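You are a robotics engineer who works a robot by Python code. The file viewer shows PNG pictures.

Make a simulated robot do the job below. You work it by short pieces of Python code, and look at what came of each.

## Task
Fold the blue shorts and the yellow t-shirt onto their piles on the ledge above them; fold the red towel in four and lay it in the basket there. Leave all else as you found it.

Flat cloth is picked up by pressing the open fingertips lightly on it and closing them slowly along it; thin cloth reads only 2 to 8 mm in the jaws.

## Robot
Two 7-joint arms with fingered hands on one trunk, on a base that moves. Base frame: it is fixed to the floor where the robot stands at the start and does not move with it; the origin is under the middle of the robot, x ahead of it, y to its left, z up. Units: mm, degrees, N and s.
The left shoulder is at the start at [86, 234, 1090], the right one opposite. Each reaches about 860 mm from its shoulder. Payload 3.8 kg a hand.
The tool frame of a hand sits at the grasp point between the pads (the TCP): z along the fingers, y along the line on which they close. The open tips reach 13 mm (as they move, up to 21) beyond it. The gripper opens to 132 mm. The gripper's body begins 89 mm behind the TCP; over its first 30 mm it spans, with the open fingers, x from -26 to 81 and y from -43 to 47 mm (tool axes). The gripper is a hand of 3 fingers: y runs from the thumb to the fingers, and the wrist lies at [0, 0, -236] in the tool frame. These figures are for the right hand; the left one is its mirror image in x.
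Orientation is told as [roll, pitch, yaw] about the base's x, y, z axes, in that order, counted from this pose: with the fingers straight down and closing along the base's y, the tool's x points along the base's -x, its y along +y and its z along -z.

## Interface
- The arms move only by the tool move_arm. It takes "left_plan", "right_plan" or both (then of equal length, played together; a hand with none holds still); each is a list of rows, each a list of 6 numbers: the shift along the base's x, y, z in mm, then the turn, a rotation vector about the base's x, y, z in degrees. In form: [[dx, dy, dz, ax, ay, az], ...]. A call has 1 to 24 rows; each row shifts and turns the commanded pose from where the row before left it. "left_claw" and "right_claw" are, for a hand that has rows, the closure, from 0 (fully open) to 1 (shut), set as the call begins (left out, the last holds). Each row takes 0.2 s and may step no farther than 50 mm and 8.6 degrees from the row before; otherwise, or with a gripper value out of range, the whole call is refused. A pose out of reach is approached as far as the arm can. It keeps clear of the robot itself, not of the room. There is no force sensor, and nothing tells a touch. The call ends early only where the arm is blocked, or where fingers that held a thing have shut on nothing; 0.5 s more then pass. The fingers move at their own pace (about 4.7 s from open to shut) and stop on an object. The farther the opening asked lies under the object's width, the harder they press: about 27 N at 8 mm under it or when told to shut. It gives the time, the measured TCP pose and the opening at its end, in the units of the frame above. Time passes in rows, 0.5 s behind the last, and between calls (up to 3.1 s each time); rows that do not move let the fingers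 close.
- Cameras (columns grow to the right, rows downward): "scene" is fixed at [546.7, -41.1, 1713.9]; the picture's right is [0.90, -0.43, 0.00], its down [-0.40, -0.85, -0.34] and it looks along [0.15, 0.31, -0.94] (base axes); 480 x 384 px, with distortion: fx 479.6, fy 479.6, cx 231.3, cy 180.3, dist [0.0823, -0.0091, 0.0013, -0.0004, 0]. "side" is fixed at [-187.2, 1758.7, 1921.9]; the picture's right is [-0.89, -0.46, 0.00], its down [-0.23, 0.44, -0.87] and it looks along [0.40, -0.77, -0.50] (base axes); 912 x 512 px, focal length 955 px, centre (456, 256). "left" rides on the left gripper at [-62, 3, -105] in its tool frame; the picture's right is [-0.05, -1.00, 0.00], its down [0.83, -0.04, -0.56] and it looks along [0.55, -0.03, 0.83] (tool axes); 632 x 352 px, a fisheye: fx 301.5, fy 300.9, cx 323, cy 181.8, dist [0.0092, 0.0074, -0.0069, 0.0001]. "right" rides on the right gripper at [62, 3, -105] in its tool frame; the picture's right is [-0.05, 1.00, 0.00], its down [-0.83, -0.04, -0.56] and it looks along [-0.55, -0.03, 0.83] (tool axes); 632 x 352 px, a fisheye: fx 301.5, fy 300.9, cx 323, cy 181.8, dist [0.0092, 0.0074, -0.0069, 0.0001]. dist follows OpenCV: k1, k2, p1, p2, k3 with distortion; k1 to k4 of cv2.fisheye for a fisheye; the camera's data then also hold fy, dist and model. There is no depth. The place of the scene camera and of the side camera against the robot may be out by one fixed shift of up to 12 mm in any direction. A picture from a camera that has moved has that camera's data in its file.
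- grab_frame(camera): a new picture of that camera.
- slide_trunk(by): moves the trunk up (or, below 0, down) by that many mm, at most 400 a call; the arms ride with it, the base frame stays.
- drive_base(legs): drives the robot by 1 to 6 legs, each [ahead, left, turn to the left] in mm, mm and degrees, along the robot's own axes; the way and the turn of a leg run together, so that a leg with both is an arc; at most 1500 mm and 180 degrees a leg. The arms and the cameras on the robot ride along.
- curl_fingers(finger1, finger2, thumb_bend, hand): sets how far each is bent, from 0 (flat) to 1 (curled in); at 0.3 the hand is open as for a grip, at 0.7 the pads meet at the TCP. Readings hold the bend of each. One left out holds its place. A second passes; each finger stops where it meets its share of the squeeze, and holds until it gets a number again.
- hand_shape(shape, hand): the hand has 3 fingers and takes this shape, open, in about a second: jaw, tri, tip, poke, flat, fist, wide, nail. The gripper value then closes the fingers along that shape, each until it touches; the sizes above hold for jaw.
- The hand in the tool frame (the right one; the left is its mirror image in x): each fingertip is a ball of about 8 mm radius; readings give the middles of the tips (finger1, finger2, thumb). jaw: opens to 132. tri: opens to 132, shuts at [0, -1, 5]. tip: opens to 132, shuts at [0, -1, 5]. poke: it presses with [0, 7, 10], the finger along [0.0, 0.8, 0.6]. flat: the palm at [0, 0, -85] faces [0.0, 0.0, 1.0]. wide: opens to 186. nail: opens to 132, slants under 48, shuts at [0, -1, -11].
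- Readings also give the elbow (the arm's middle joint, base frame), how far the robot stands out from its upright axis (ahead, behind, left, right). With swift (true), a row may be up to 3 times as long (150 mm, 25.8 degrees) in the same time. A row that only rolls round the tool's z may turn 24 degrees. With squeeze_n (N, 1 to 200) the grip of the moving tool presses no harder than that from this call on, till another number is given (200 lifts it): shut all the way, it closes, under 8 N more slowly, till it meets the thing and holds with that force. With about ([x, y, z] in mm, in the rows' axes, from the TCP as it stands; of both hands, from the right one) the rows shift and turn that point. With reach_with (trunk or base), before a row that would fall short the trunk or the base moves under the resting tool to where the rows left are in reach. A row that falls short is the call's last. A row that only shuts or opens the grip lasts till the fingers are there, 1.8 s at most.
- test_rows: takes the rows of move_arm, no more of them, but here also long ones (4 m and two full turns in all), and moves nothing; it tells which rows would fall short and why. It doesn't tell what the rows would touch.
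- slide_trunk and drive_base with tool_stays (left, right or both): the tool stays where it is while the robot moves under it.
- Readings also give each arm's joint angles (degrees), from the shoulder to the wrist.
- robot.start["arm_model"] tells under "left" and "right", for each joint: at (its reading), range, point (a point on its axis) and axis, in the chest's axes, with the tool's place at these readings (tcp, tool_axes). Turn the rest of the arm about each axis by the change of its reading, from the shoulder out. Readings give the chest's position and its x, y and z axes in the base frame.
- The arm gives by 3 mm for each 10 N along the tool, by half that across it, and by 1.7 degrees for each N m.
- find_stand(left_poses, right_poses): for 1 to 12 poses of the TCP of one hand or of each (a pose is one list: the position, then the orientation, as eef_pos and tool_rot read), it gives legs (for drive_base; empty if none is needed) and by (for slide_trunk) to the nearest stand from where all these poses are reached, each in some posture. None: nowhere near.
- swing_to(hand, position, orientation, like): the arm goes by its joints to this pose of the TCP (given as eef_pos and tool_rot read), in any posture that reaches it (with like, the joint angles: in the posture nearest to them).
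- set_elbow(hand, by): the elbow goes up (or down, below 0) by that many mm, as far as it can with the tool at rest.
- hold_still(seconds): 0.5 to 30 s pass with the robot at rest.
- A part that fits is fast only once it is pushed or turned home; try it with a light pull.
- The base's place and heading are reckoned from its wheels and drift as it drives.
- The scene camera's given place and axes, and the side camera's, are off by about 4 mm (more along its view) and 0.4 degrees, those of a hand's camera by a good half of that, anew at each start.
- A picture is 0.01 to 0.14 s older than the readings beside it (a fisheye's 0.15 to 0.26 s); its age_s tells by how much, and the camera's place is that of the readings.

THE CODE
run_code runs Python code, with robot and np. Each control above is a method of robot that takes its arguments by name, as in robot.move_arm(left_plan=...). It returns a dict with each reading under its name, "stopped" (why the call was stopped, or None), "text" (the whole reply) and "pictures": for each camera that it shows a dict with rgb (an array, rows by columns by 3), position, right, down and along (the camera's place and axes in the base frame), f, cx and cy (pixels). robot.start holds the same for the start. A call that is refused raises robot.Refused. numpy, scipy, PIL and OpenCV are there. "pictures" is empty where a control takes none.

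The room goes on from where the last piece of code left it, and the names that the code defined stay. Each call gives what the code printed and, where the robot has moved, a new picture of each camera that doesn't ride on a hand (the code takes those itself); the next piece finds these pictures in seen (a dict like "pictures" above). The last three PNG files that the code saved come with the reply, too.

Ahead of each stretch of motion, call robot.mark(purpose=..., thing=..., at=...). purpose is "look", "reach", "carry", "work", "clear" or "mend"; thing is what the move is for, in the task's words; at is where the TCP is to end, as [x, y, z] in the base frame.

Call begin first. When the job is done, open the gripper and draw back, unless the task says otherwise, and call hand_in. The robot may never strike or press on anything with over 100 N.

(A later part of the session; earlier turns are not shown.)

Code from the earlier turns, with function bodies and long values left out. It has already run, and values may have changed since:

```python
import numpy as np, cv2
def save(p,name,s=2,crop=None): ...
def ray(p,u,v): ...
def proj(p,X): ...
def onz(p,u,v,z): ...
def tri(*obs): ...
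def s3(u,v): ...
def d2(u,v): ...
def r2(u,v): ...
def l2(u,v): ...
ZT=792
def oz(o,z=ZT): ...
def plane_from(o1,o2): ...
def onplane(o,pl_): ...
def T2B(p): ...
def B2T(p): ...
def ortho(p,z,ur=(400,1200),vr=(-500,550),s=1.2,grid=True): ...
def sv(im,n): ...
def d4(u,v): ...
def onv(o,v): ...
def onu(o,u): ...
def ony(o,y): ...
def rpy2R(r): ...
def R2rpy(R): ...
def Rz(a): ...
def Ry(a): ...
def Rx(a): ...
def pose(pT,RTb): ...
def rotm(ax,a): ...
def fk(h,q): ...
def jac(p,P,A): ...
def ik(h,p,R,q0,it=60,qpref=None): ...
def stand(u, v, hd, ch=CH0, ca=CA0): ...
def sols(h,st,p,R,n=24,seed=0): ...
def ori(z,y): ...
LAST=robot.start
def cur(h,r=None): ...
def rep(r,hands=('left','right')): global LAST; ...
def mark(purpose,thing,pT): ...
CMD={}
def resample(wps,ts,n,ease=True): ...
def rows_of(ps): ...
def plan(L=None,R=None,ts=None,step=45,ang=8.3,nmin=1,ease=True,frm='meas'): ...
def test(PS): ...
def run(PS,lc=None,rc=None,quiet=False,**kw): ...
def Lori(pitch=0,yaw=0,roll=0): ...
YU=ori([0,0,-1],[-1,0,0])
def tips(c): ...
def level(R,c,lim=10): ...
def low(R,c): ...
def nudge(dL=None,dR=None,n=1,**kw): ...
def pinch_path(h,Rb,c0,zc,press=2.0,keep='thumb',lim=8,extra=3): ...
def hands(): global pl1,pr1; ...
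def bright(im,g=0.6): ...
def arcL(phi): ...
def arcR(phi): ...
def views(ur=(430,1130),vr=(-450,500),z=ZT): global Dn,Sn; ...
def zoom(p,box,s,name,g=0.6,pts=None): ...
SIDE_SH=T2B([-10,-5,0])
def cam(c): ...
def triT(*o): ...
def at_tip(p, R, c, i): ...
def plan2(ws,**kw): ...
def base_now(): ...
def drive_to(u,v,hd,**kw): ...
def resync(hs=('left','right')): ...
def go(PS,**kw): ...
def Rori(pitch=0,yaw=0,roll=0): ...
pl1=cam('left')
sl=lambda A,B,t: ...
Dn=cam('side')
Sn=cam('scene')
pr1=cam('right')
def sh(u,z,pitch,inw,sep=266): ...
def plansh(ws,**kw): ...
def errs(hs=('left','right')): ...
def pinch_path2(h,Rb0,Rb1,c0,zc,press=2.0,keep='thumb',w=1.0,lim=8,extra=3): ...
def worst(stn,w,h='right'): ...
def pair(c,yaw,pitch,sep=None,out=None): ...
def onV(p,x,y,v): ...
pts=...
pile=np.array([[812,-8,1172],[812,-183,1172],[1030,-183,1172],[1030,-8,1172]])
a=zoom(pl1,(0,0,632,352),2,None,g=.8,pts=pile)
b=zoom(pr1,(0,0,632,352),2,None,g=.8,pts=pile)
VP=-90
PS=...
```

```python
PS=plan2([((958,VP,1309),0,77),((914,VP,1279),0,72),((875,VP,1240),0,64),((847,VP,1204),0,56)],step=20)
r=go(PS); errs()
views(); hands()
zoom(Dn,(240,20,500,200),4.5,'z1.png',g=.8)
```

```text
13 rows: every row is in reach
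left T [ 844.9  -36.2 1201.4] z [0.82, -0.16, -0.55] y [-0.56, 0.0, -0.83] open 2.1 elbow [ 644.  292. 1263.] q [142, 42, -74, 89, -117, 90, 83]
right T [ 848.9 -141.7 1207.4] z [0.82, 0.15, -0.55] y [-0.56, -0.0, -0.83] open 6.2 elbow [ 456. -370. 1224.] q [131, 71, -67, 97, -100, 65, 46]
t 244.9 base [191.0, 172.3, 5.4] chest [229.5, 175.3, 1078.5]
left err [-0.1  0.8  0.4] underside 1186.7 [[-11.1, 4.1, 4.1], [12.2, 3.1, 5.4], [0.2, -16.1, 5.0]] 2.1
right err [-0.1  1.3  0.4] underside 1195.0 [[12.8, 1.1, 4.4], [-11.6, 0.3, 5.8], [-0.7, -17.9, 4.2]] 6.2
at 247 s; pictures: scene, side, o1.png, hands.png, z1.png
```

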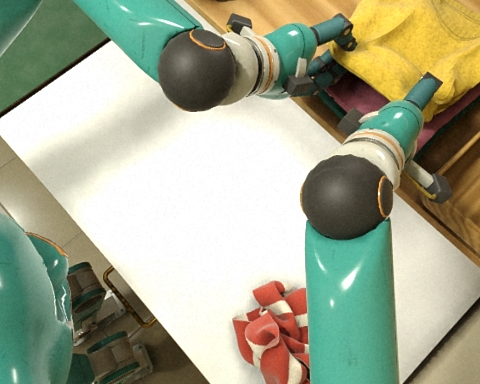

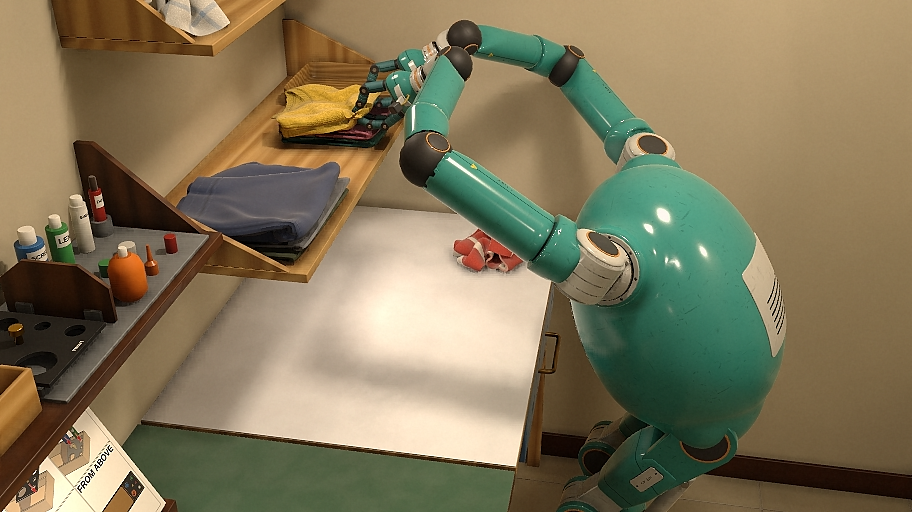

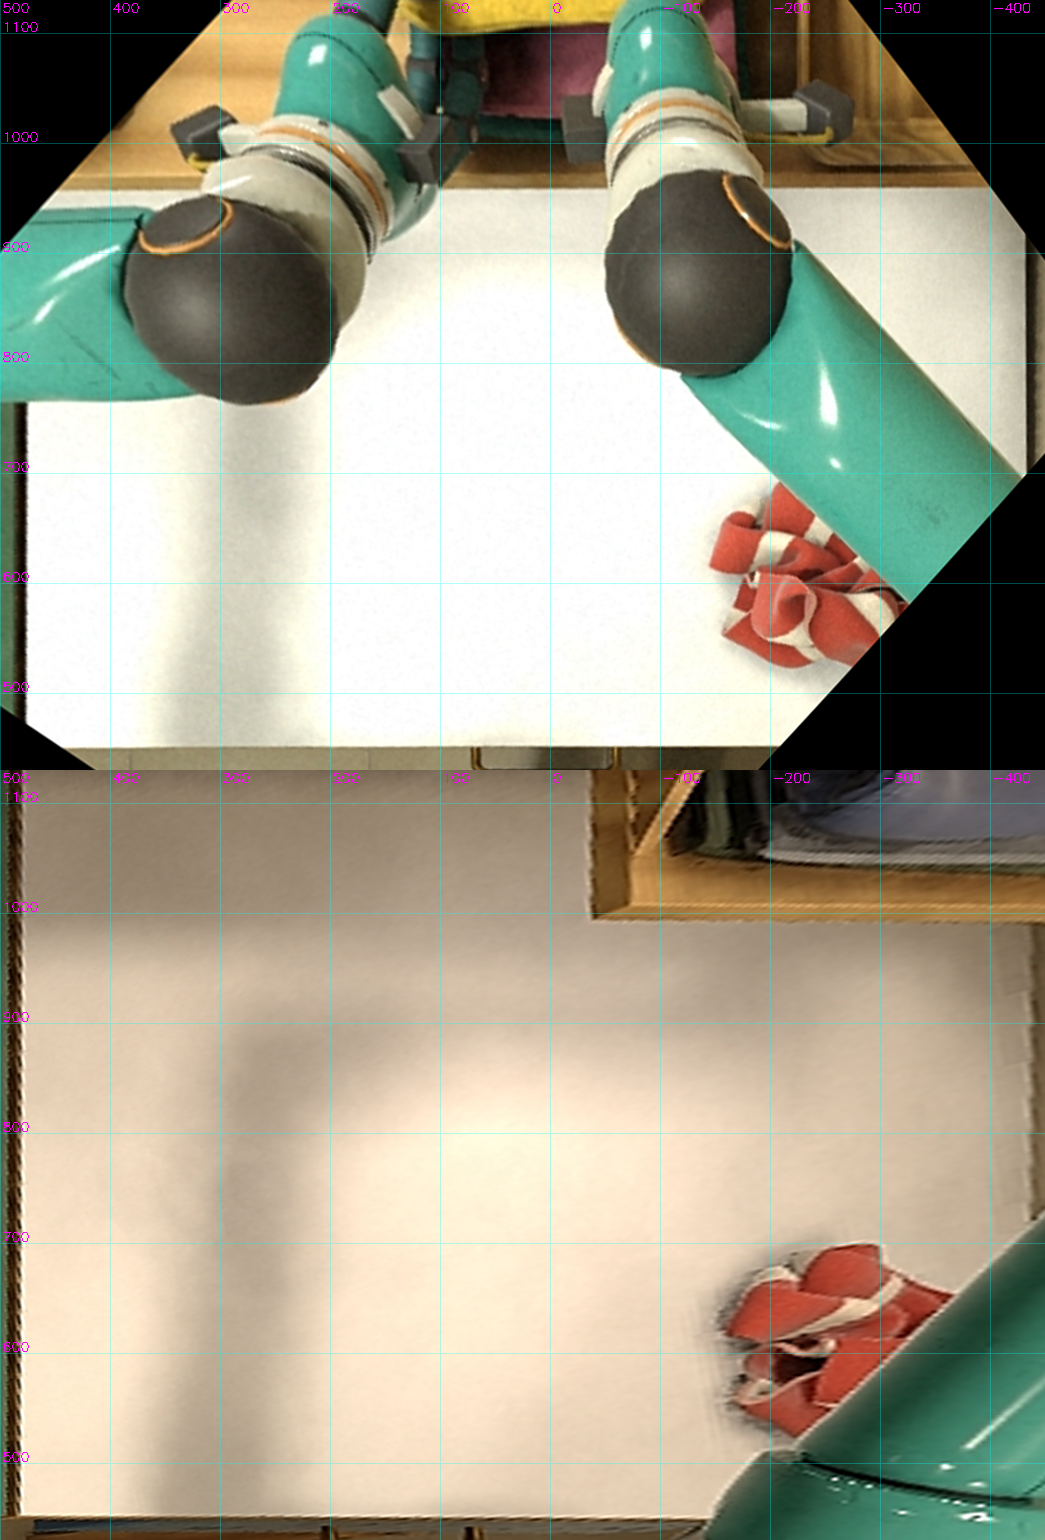

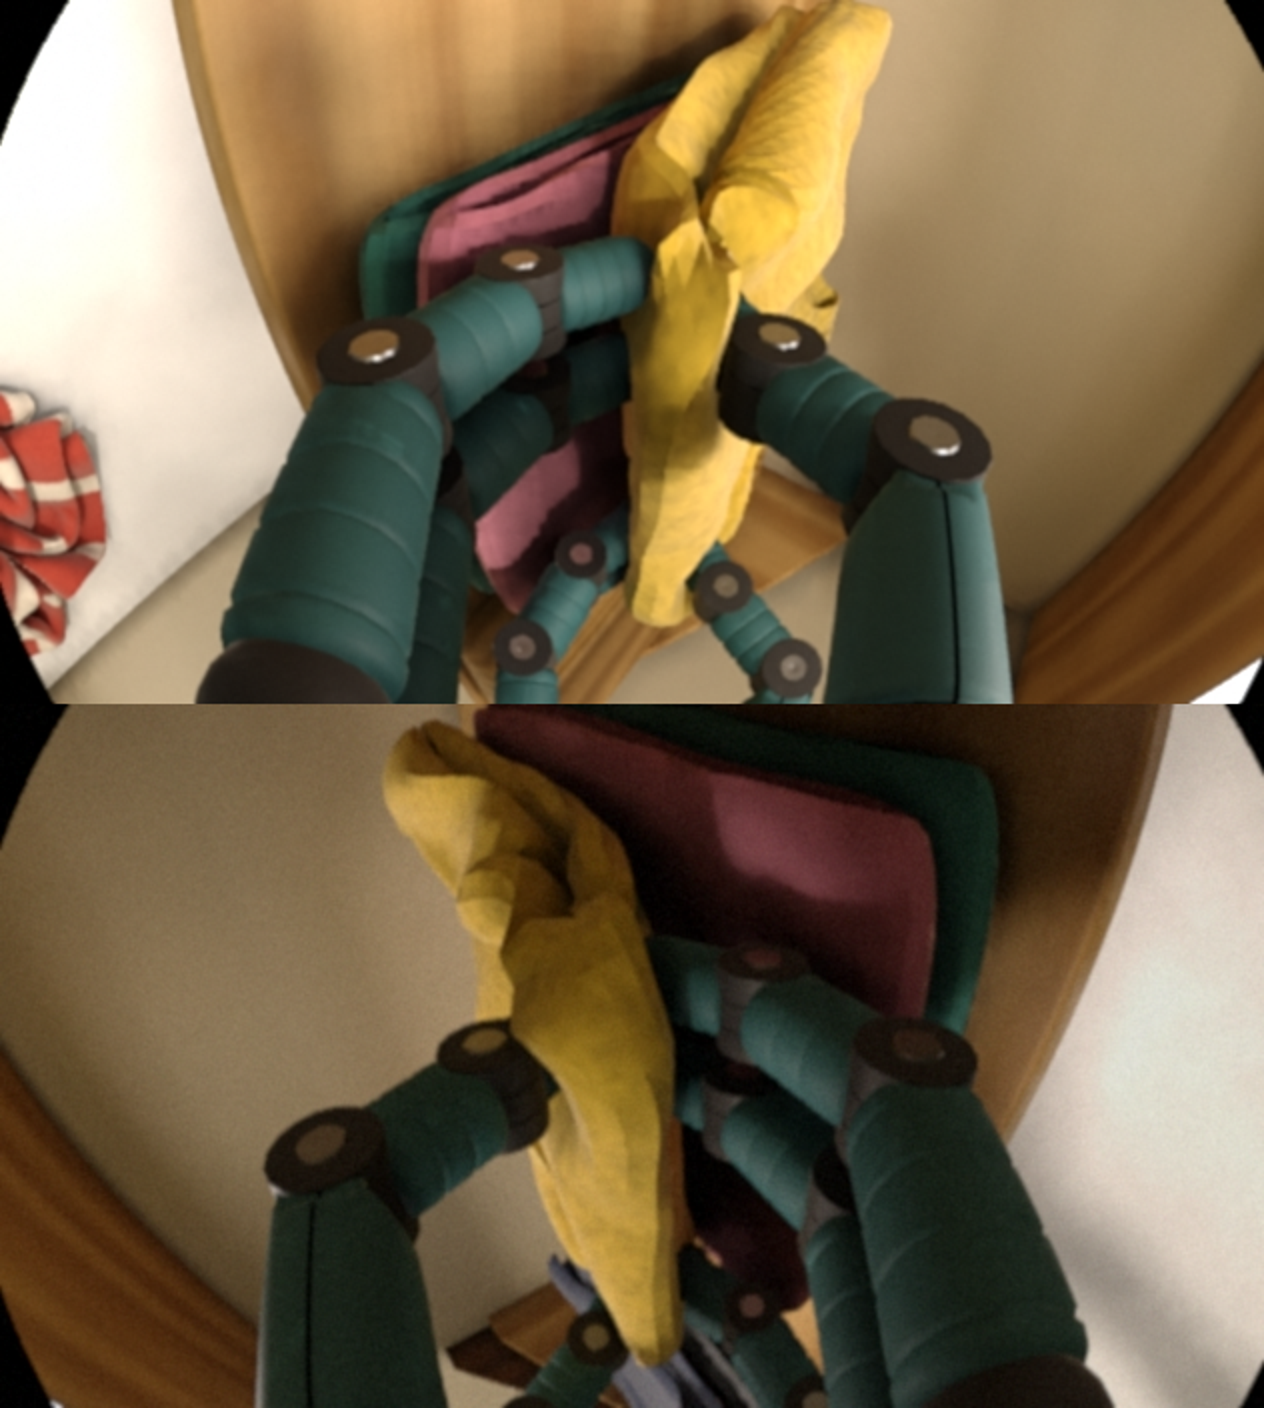

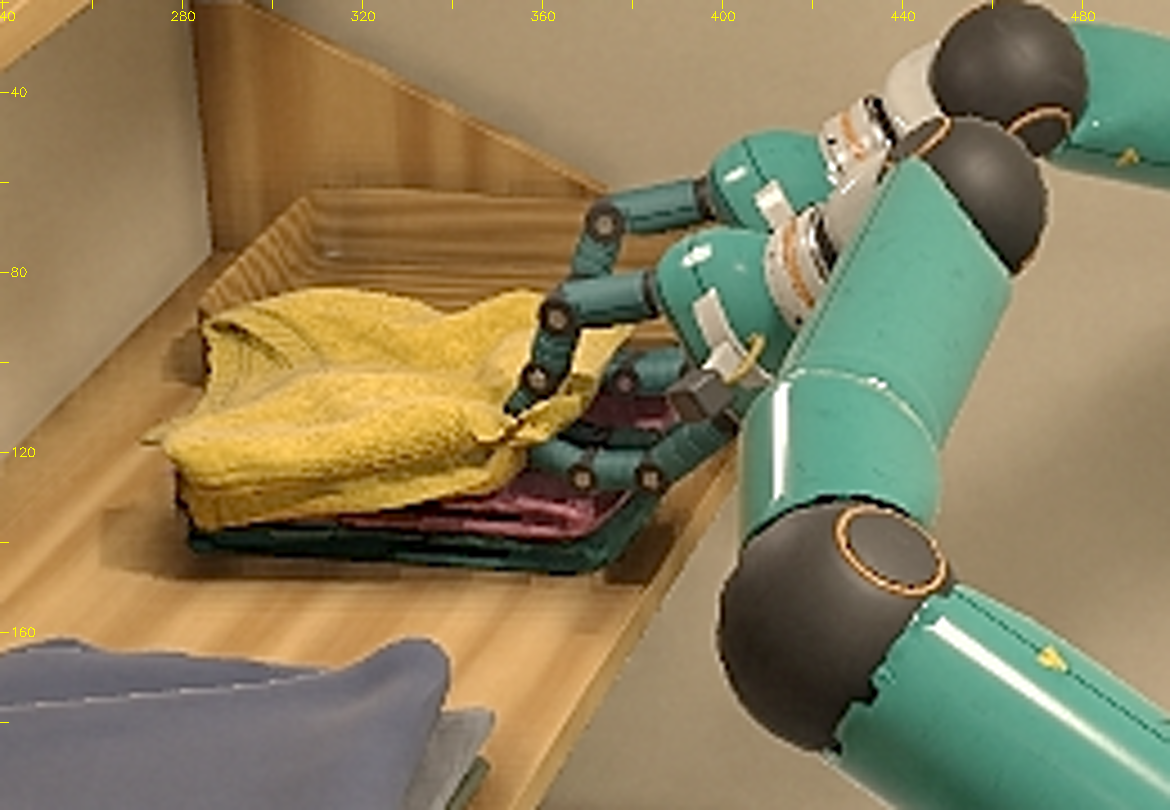

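```python
sv(np.hstack([ortho(Sn,1172,(760,1100),(-260,80),2),ortho(Sn,1200,(760,1100),(-260,80),2)]),'o1.png')
print(onV(Dn,281,135,-5),onV(Dn,277,119,-10),onV(Dn,285,91,-150))
```

```text
[1009.   -5. 1165.] [1016.  -10. 1198.] [1047. -150. 1206.]
at 247 s; pictures: o1.png
```

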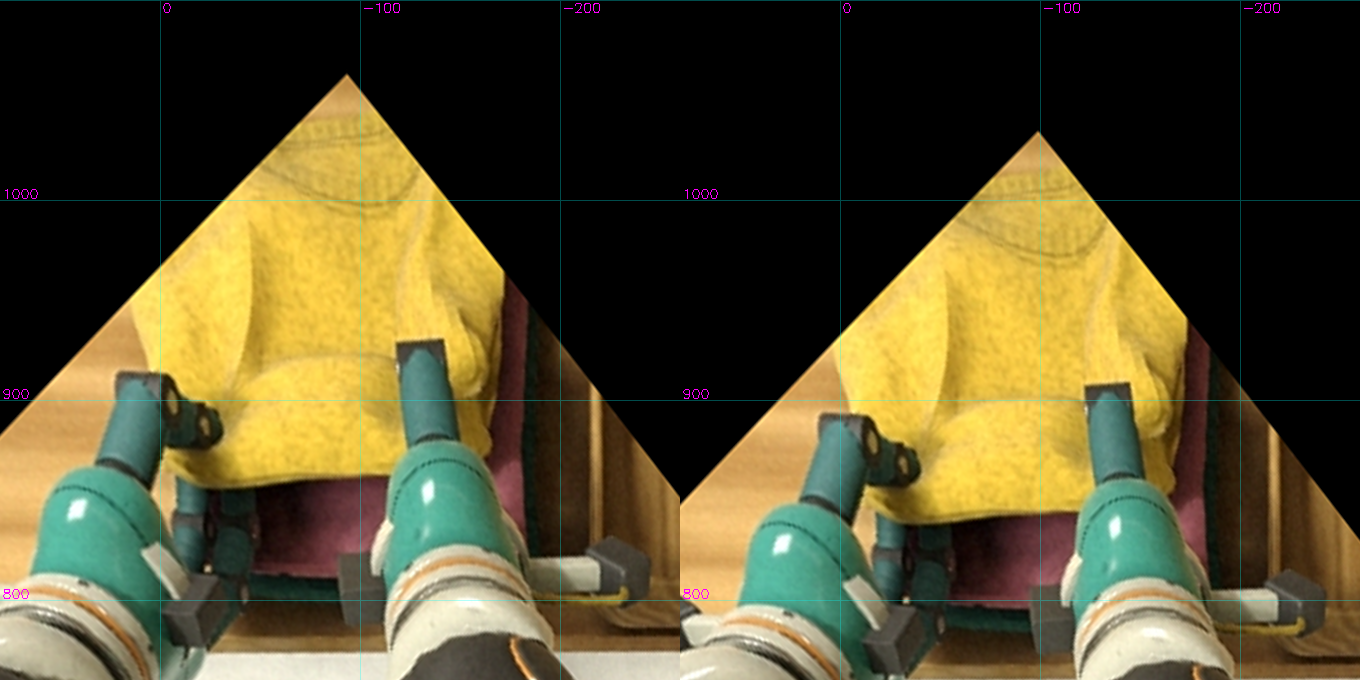

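```python
mark('clear','yellow t-shirt',(745,-85,1240))
PS=plan2([((850,VP-1,1210),0,50),((848,VP-1,1214),0,44),((805,VP,1216),0,40),((745,VP+10,1240),0,40)],ts=[0,.25,.5,.78,1],nmin=16,ease=False)
r=go(PS,lc=.62,rc=.62)
views(); hands()
sv(np.hstack([ortho(Sn,1172,(760,1100),(-260,80),2),ortho(Sn,1200,(760,1100),(-260,80),2)]),'o1.png')
zoom(Dn,(240,20,500,200),4.5,'z1.png',g=.8)
```

```text
16 rows: every row is in reach
left T [ 742.   -26.2 1237.4] z [0.63, -0.16, -0.76] y [-0.77, 0.0, -0.64] open 51.2 elbow [ 619.  286. 1299.] q [149, 41, -66, 86, -96, 103, 85]
right T [ 746.4 -131.8 1243.7] z [0.64, 0.16, -0.75] y [-0.76, -0.0, -0.64] open 50.4 elbow [ 434. -363. 1263.] q [142, 72, -64, 96, -81, 87, 46]
t 250.4 base [190.9, 172.3, 5.4] chest [229.3, 175.3, 1078.5]
at 250 s; pictures: scene, side, hands.png, o1.png, z1.png
```

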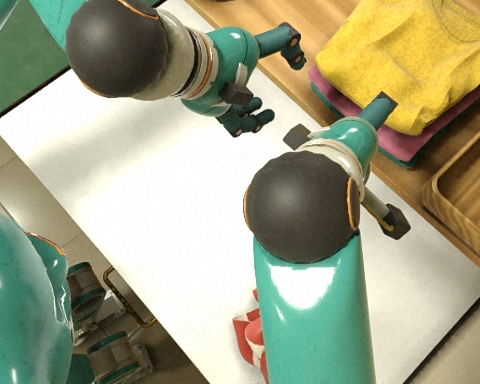

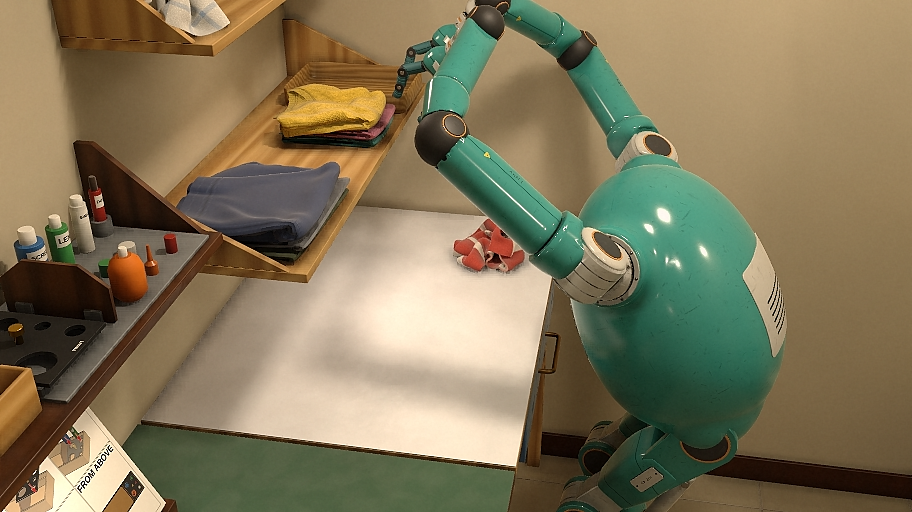

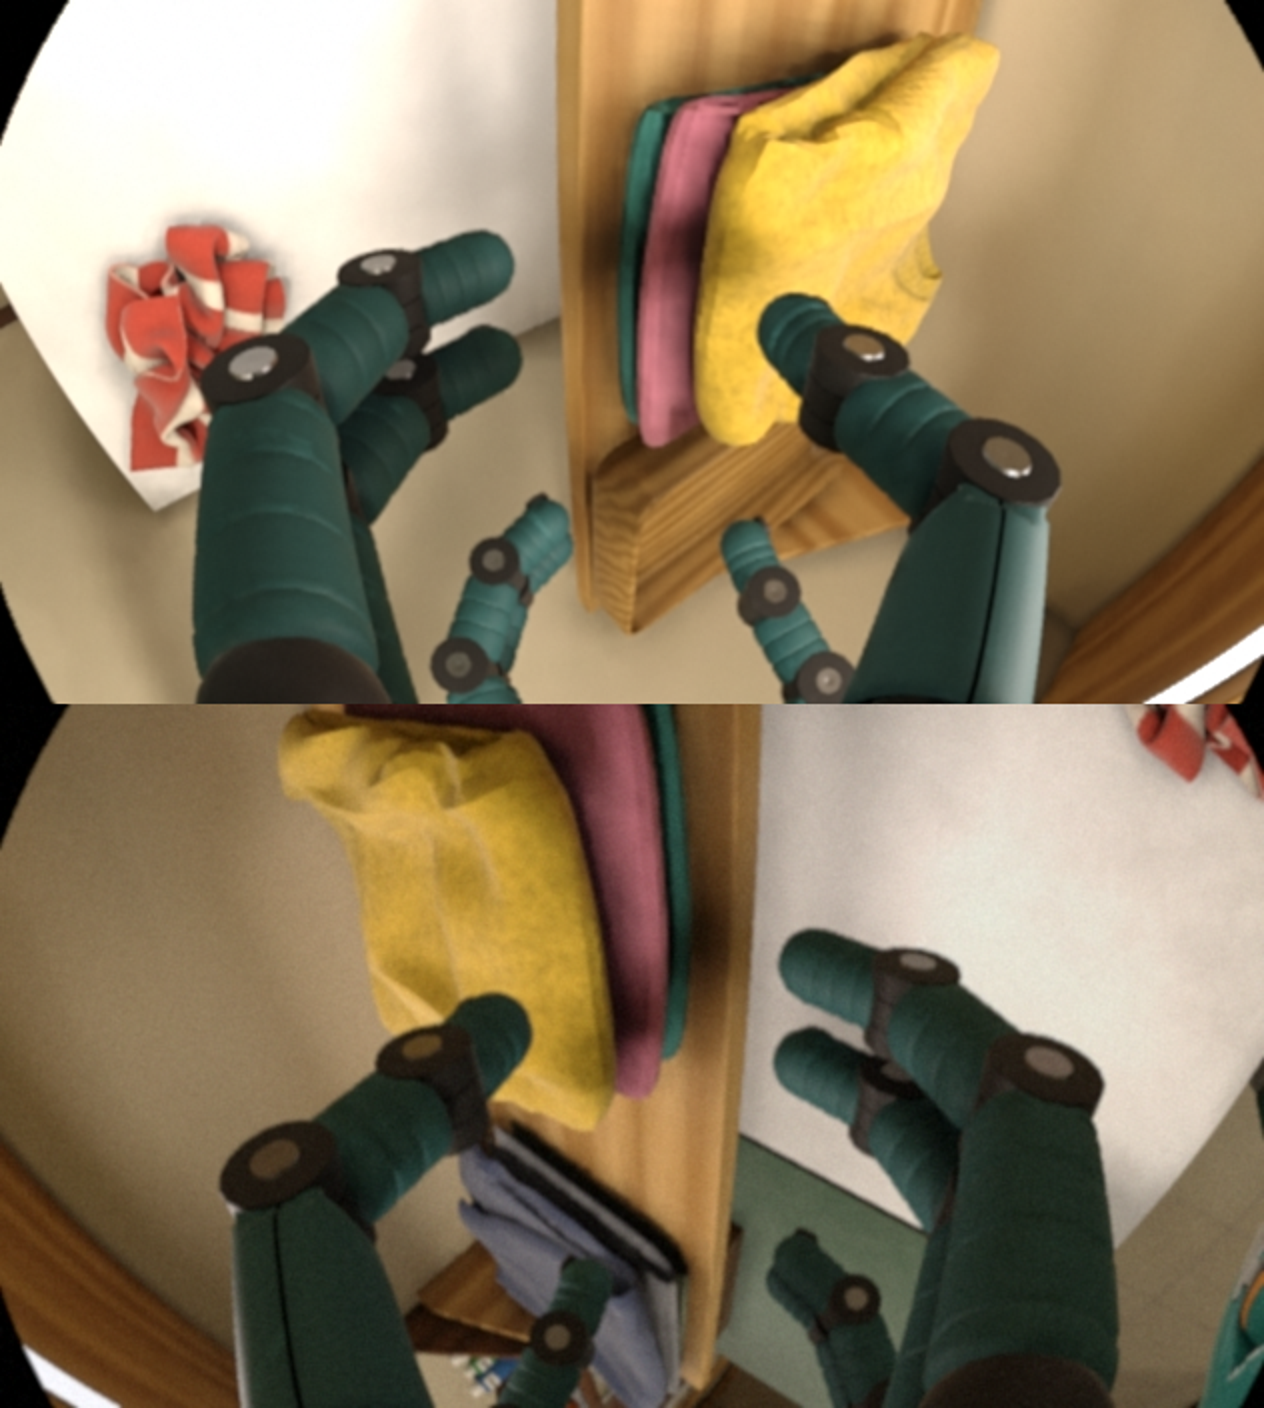

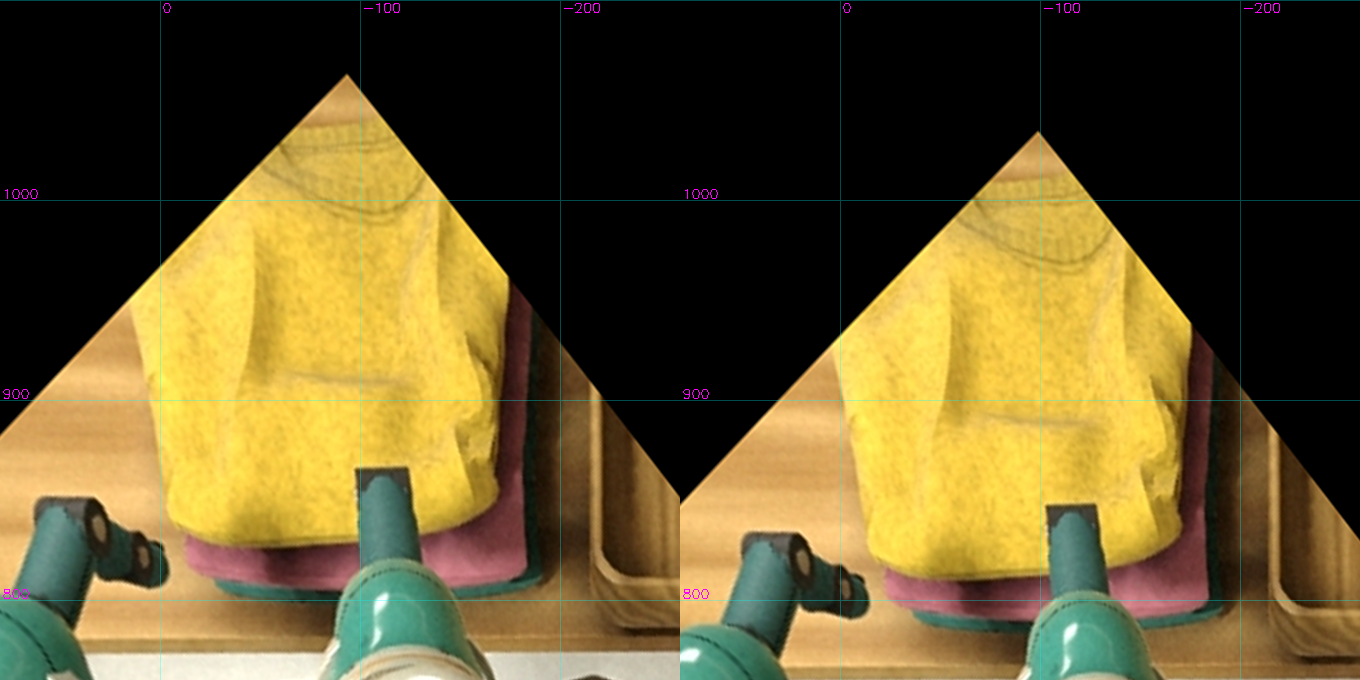

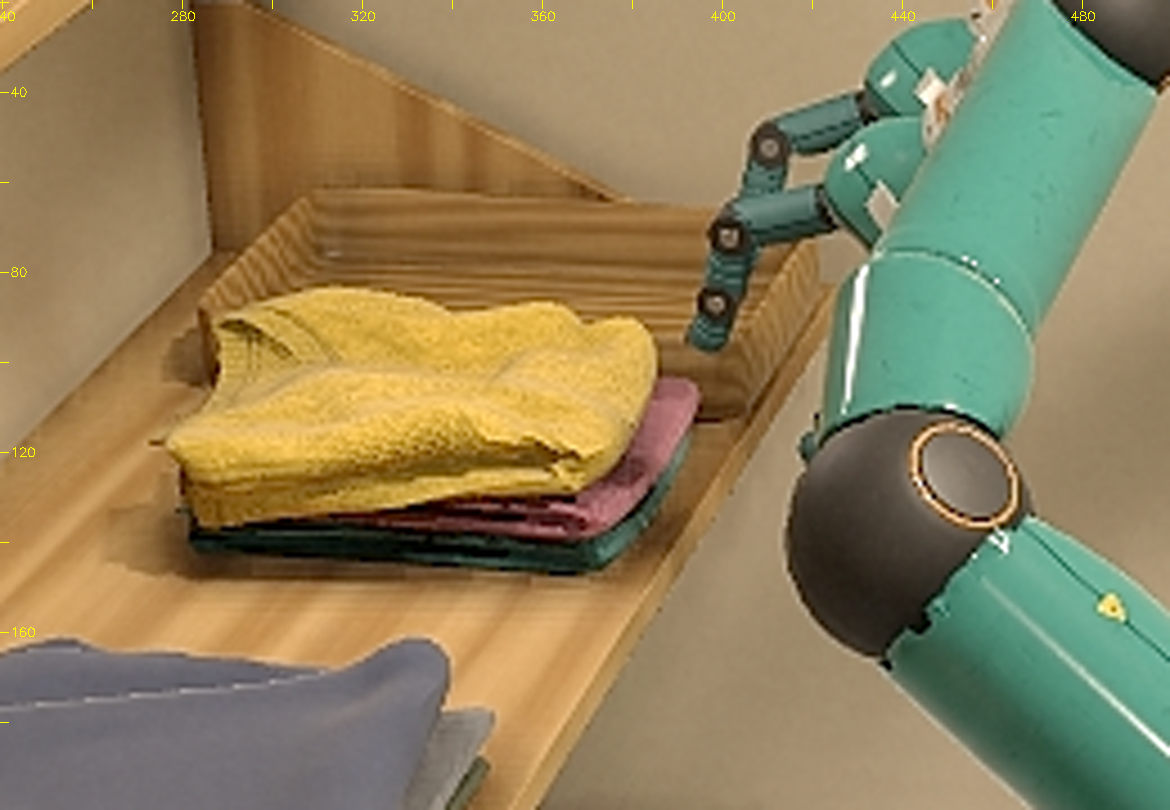

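```python
S0=dict(robot.start['pictures']['scene']); D0=dict(robot.start['pictures']['side']); D0['position']=np.array(D0['position'])+SIDE_SH
zoom(S0,(220,264,360,384),8,'z1.png',g=.9)
zoom(D0,(440,205,570,285),9,'z2.png',g=.9)
zoom(pl1,(30,100,170,260),7,'z3.png',g=.9)
PLT=pl1
```

```text
at 250 s; pictures: z1.png, z2.png, z3.png
```

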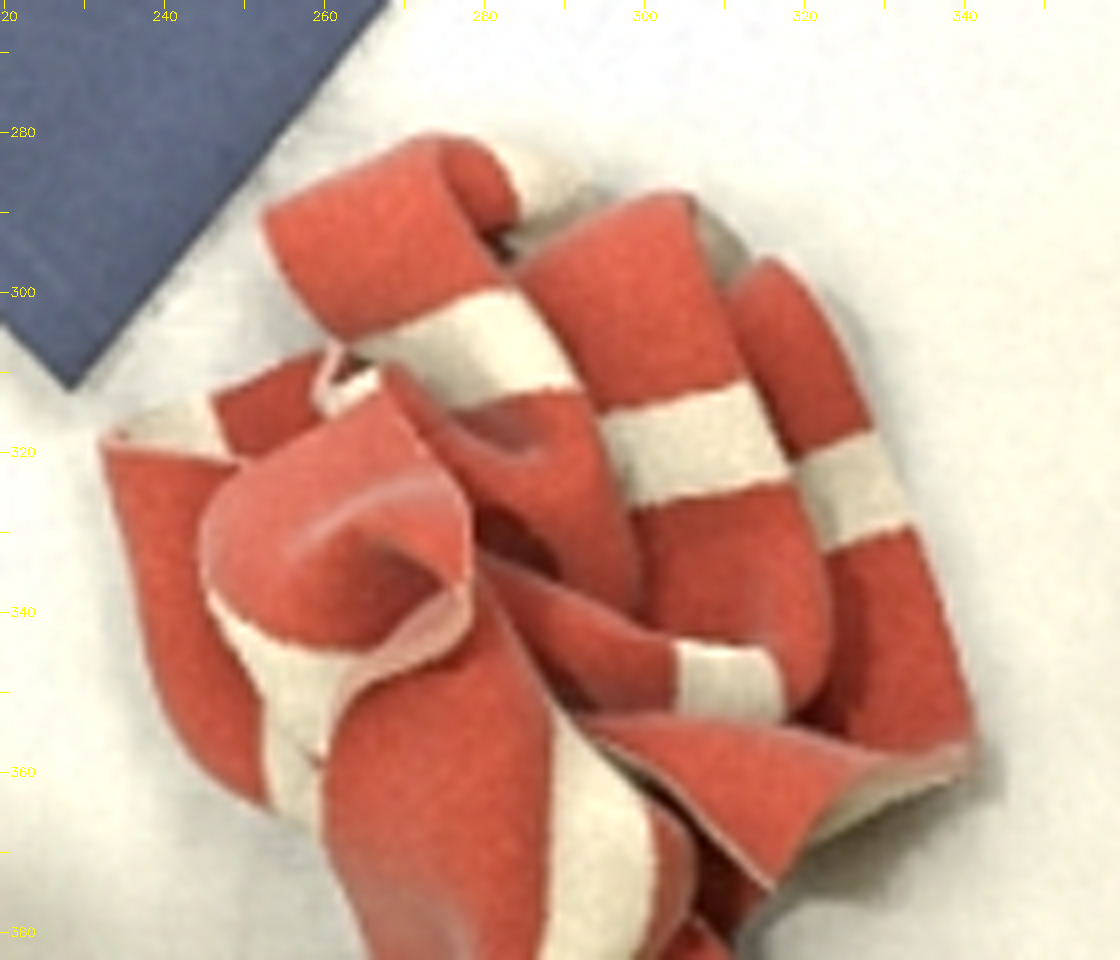

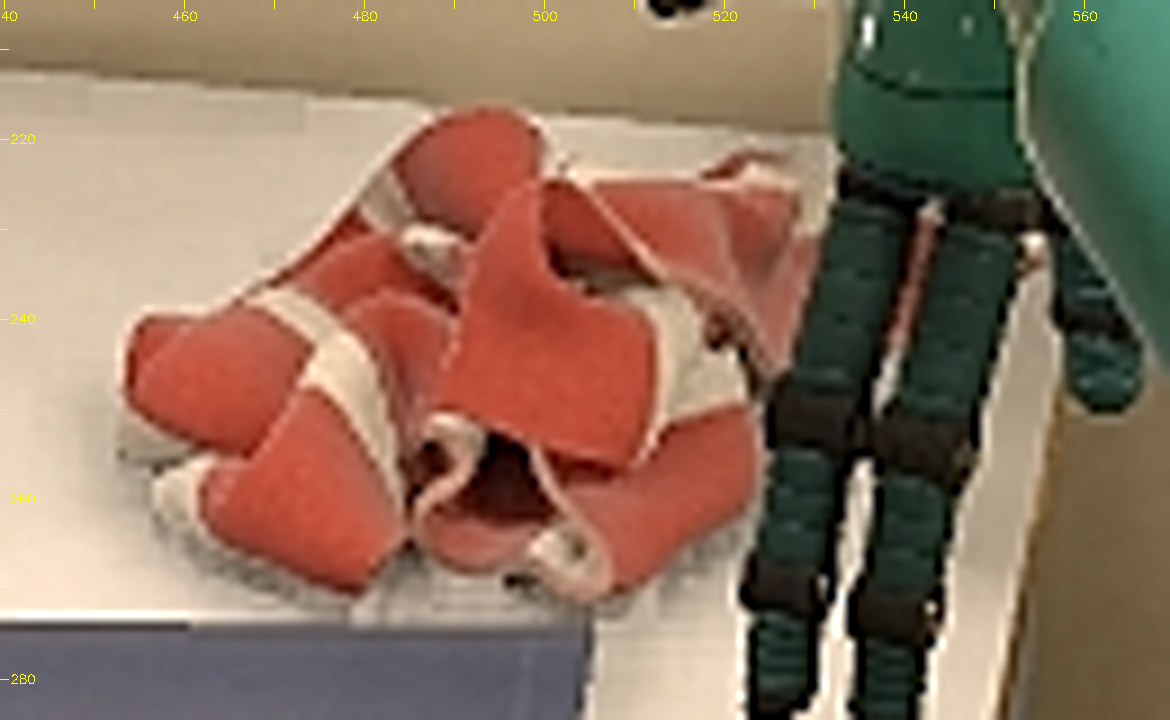

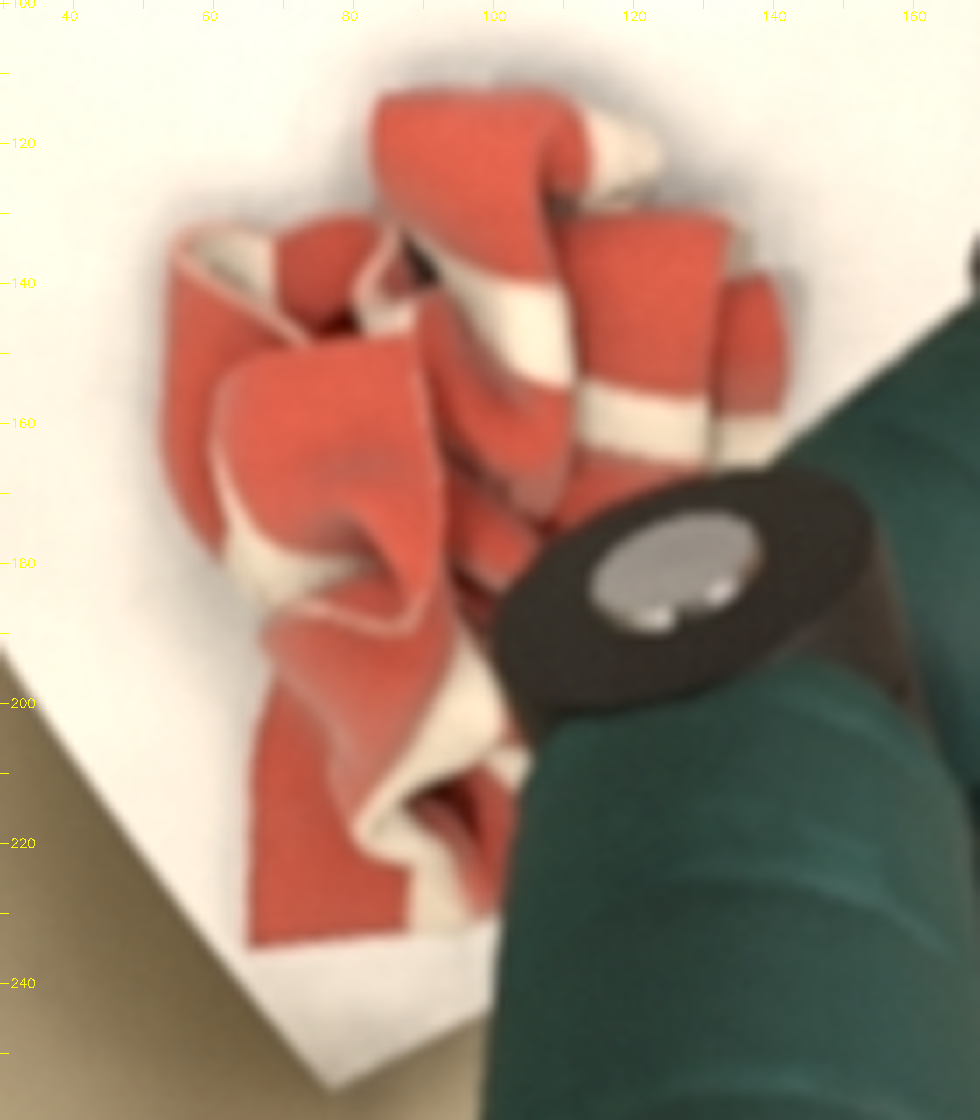

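```python
K=triT((S0,267,312.5),(D0,488,249),(PLT,88,149)); print('K',K)
print('bend',triT((S0,247,324),(D0,510,256),(PLT,63,152)))
print('peak',triT((S0,278,336),(D0,498.5,225),(PLT,89,188)))
print('mid edge',triT((S0,273.5,321),(D0,491,238),(PLT,91,166)))
print('stripe start',triT((S0,245.5,337),(D0,513,251),(PLT,61,165)))
print('corner2',triT((S0,316,374),(D0,503,224)))
print('table corner',B2T(onz(PLT,65.5,235,ZT+2)).round(0))
print('left fold', triT((S0,252.5,290),(D0,479,270),(PLT,84,114)))
print('left fold2', triT((S0,232.5,319),(D0,506,270),(PLT,55,134)))
```

```text
K (array([ 601., -191.,  834.]), [2.8, 0.7, 3.2])
bend (array([ 556., -181.,  825.]), [8.6, 7.9, 3.3])
peak (array([ 583., -230.,  879.]), [3.7, 0.4, 4.1])
mid edge (array([ 597., -209.,  854.]), [2.7, 0.2, 2.8])
stripe start (array([ 545., -195.,  832.]), [3.0, 1.6, 2.0])
corner2 (array([ 589., -318.,  836.]), [5.7, 5.7])
table corner [ 459. -358.  794.]
left fold (array([ 614., -144.,  803.]), [2.2, 1.2, 3.0])
left fold2 (array([ 552., -155.,  802.]), [2.7, 1.7, 3.5])
at 250 s; pictures: none, as the robot has not moved
```

```python
mark('reach','red towel',(492,-343,812))
drive_to(140,190,0)
R_0=CMD['right'][1]; L0=CMD['left'][1]
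RbR=Rori(0,-35)
LW=ori(z=np.array([.55,-.6,-.58]),y=np.array([-.74,-.67,0])) if False else Lori(35,-30,0)
PS=plan(L=[((660,230,1190),sl(L0,LW,.35)),((640,290,1110),sl(L0,LW,.75)),((630,310,1060),LW)],
        R=[((610,-90,1120),sl(R_0,RbR,.4)),((520,-280,980),sl(R_0,RbR,.85)),((488,-338,890),RbR)],frm='cmd')
test(PS)
st=stand(*base_now())
for i in (len(PS['right'])//2,-4,-1):
    S=sols('right',st,*PS['right'][i],n=16); print(i,PS['right'][i][0].round(0),sorted((int(x[1][1]),int(x[1][2])) for x in S))
```

```text
left T [ 667.   163.3 1238.1] z [0.65, -0.03, -0.76] y [-0.75, -0.16, -0.64] open 51.2 elbow [ 483.  442. 1299.] q [149, 41, -66, 86, -96, 103, 85]
right T [ 692.9   60.8 1244.3] z [0.59, 0.28, -0.76] y [-0.75, -0.16, -0.64] open 50.4 elbow [ 436. -231. 1263.] q [142, 72, -64, 96, -81, 87, 46]
t 252.0 base [76.5, 223.4, 17.2] chest [115.6, 233.7, 1078.6]
base T [139.1 190.8   0. ]
20 rows: every row is in reach
10 [ 574. -166. 1068.] [(-348, 1186), (-348, 1187), (-348, 1187), (-346, 1184), (-346, 1189), (-328, 1232), (-326, 1236), (-265, 1311), (79, 1216)]
-4 [ 500. -318.  929.] [(-375, 1052), (-375, 1097), (-374, 1043), (-374, 1044), (-339, 1215), (-332, 1228), (-326, 1239), (-314, 1256), (-279, 1298), (-272, 1303), (-52, 1060), (-51, 1062), (-51, 1063)]
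-1 [ 488. -338.  890.] [(-376, 1074), (-374, 1034), (-371, 1017), (-340, 1212), (-333, 1227), (-327, 1238), (-301, 1273), (-283, 1291), (-273, 1299), (-266, 1305), (-262, 1307), (-66, 1014), (-66, 1015), (-63, 1023)]
at 252 s; pictures: scene, side
```

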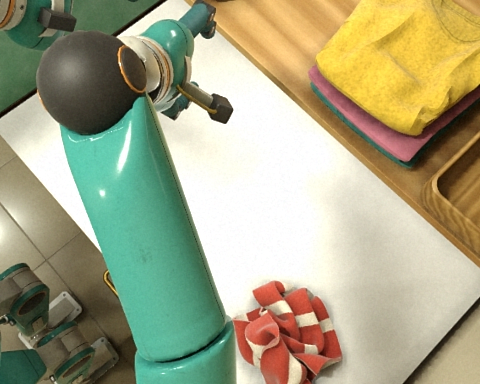

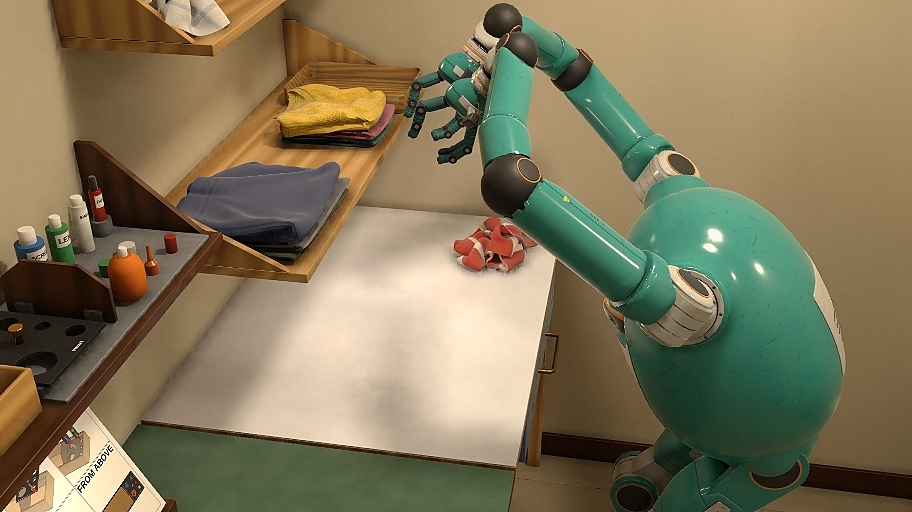

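```python
LW=Rx(-42)@Ry(-15)@YU
PS=plan(L=[((660,215,1190),sl(L0,LW,.35)),((645,265,1110),sl(L0,LW,.75)),((635,290,1050),LW)],
        R=[((610,-90,1120),sl(R_0,RbR,.4)),((520,-280,980),sl(R_0,RbR,.85)),((486,-340,885),RbR)],frm='cmd')
r=go(PS,rc=.68,lc=.55)
hands()
sv(ortho(pr1,ZT+3,(420,620),(-450,-230),4.5),'o2.png')
```

```text
17 rows: every row is in reach
left T [ 635.6  290.  1049.5] z [0.26, -0.65, -0.72] y [-0.97, -0.17, -0.19] open 58.8 elbow [ 417.  682. 1133.] q [98, 82, -45, 118, -70, 62, 68]
right T [ 486.4 -341.   884.1] z [-0.0, 0.0, -1.0] y [-0.58, -0.82, -0.0] open 42.4 elbow [ 196. -354. 1190.] q [105, 126, -92, 112, -76, 75, -47]
t 255.9 base [76.2, 223.5, 17.2] chest [116.2, 233.6, 1078.5]
at 256 s; pictures: scene, side, hands.png, o2.png
```

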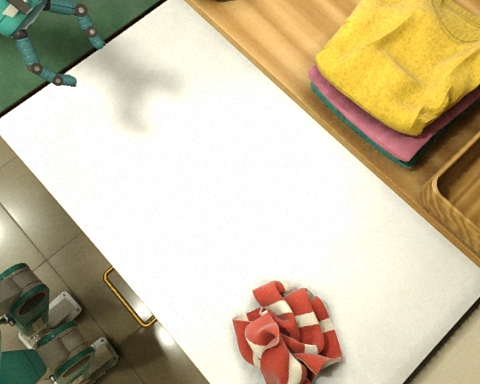

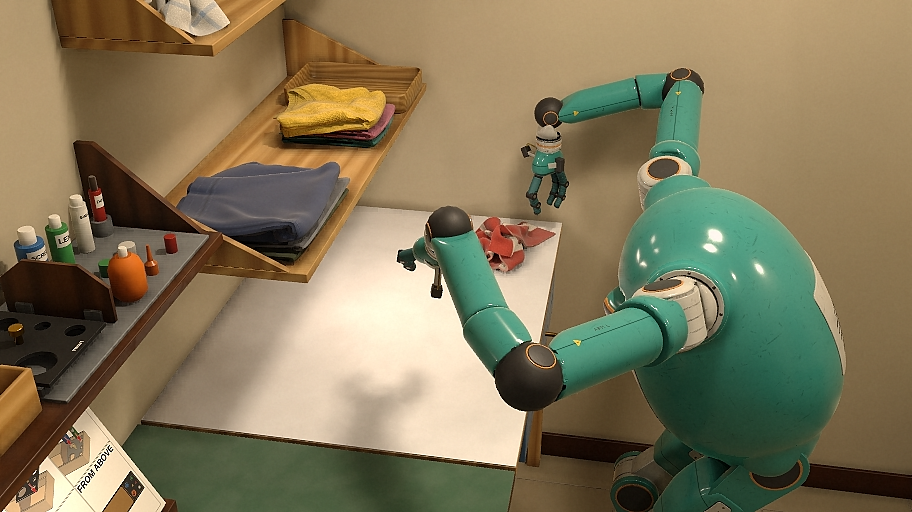

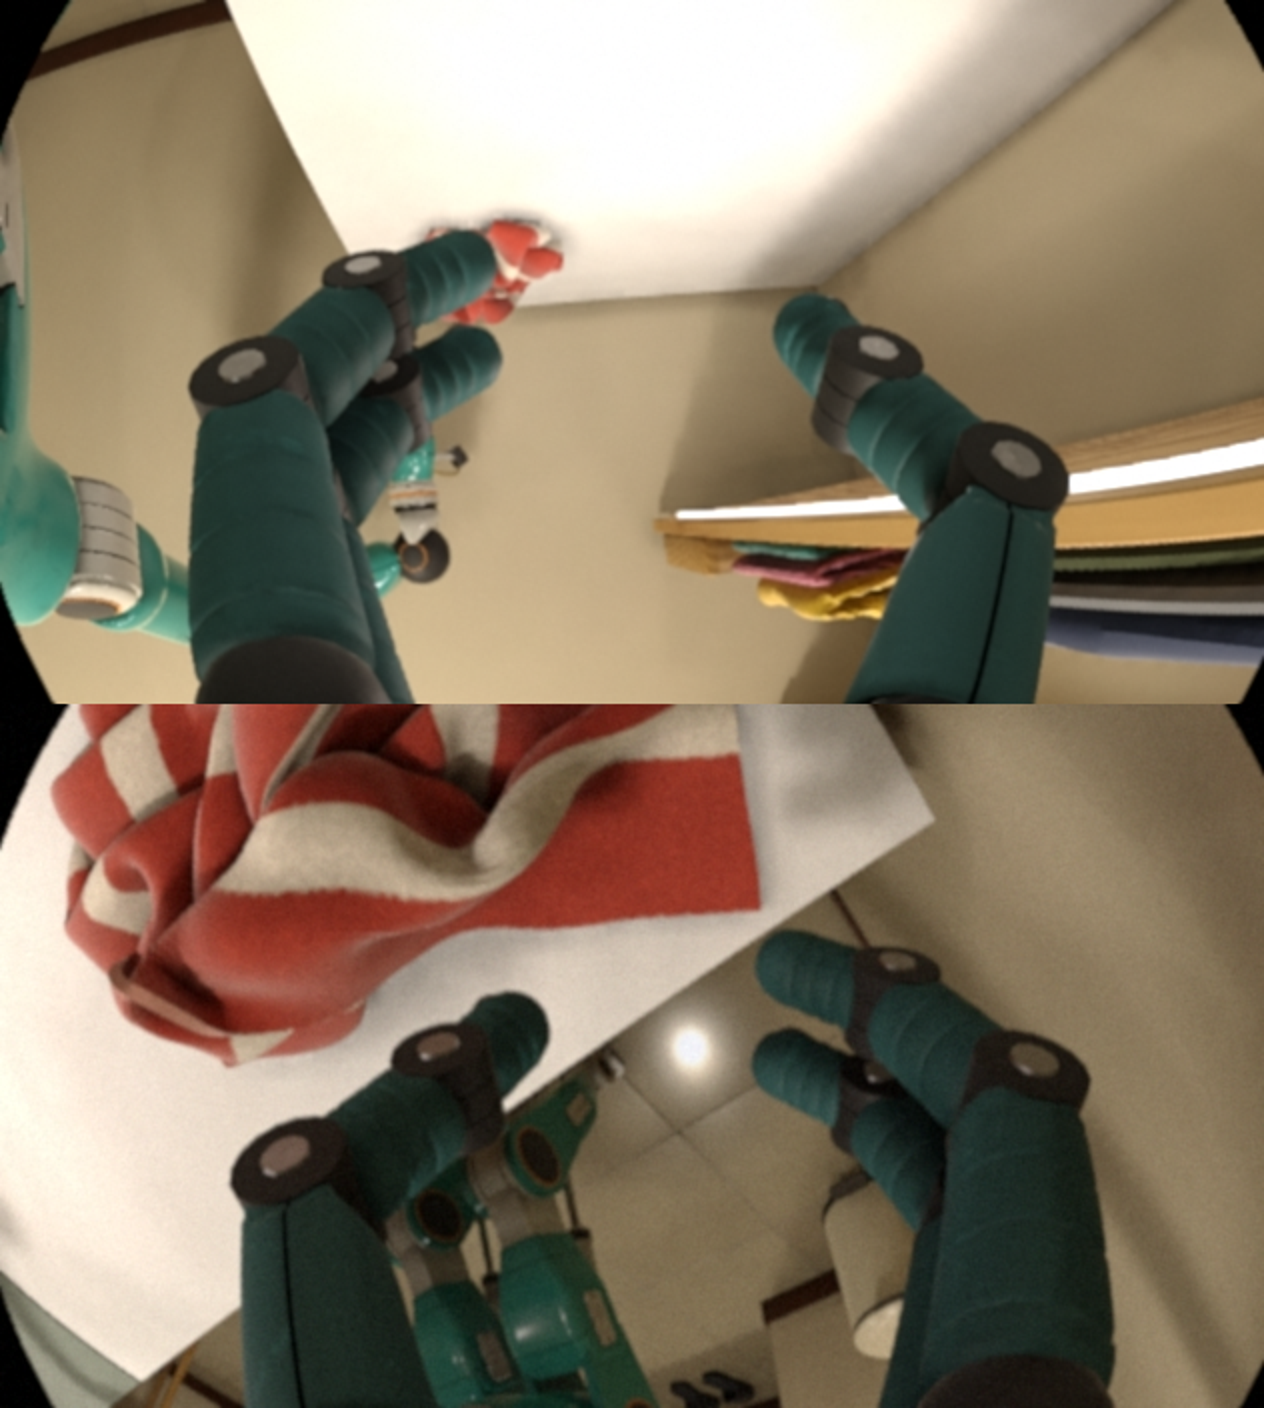

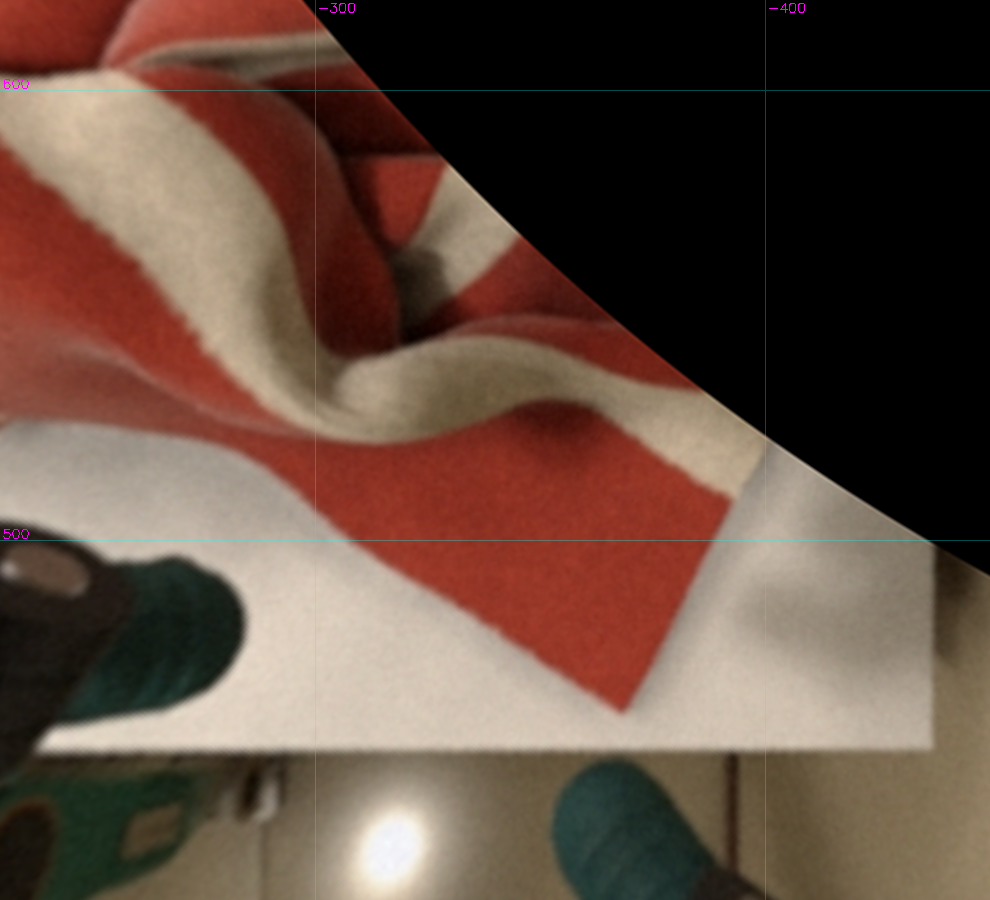

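```python
c0=.73; RbR=Rori(0,-30); RR=level(RbR,c0,8)
PS=plan(R=[((484,-346,840),RR),((494.5,-348.3,796+low(RR,c0)),RR)],frm='cmd',step=16)
go(PS,rc=c0); errs(('right',)); hands()
```

```text
6 rows: every row is in reach
right T [ 495.1 -349.   808.9] z [-0.01, -0.02, -1.0] y [-0.5, -0.86, 0.02] open 34.6 elbow [ 232. -358. 1182.] q [98, 119, -98, 110, -80, 62, -50]
t 257.4 base [76.2, 223.5, 17.2] chest [116.1, 233.7, 1078.5]
right err [ 0.6 -0.7  0.3] underside 795.7 [[12.1, 25.7, 5.4], [-12.2, 25.9, 5.7], [-0.3, -27.4, 3.8]] 34.6
at 257 s; pictures: scene, side, hands.png
```

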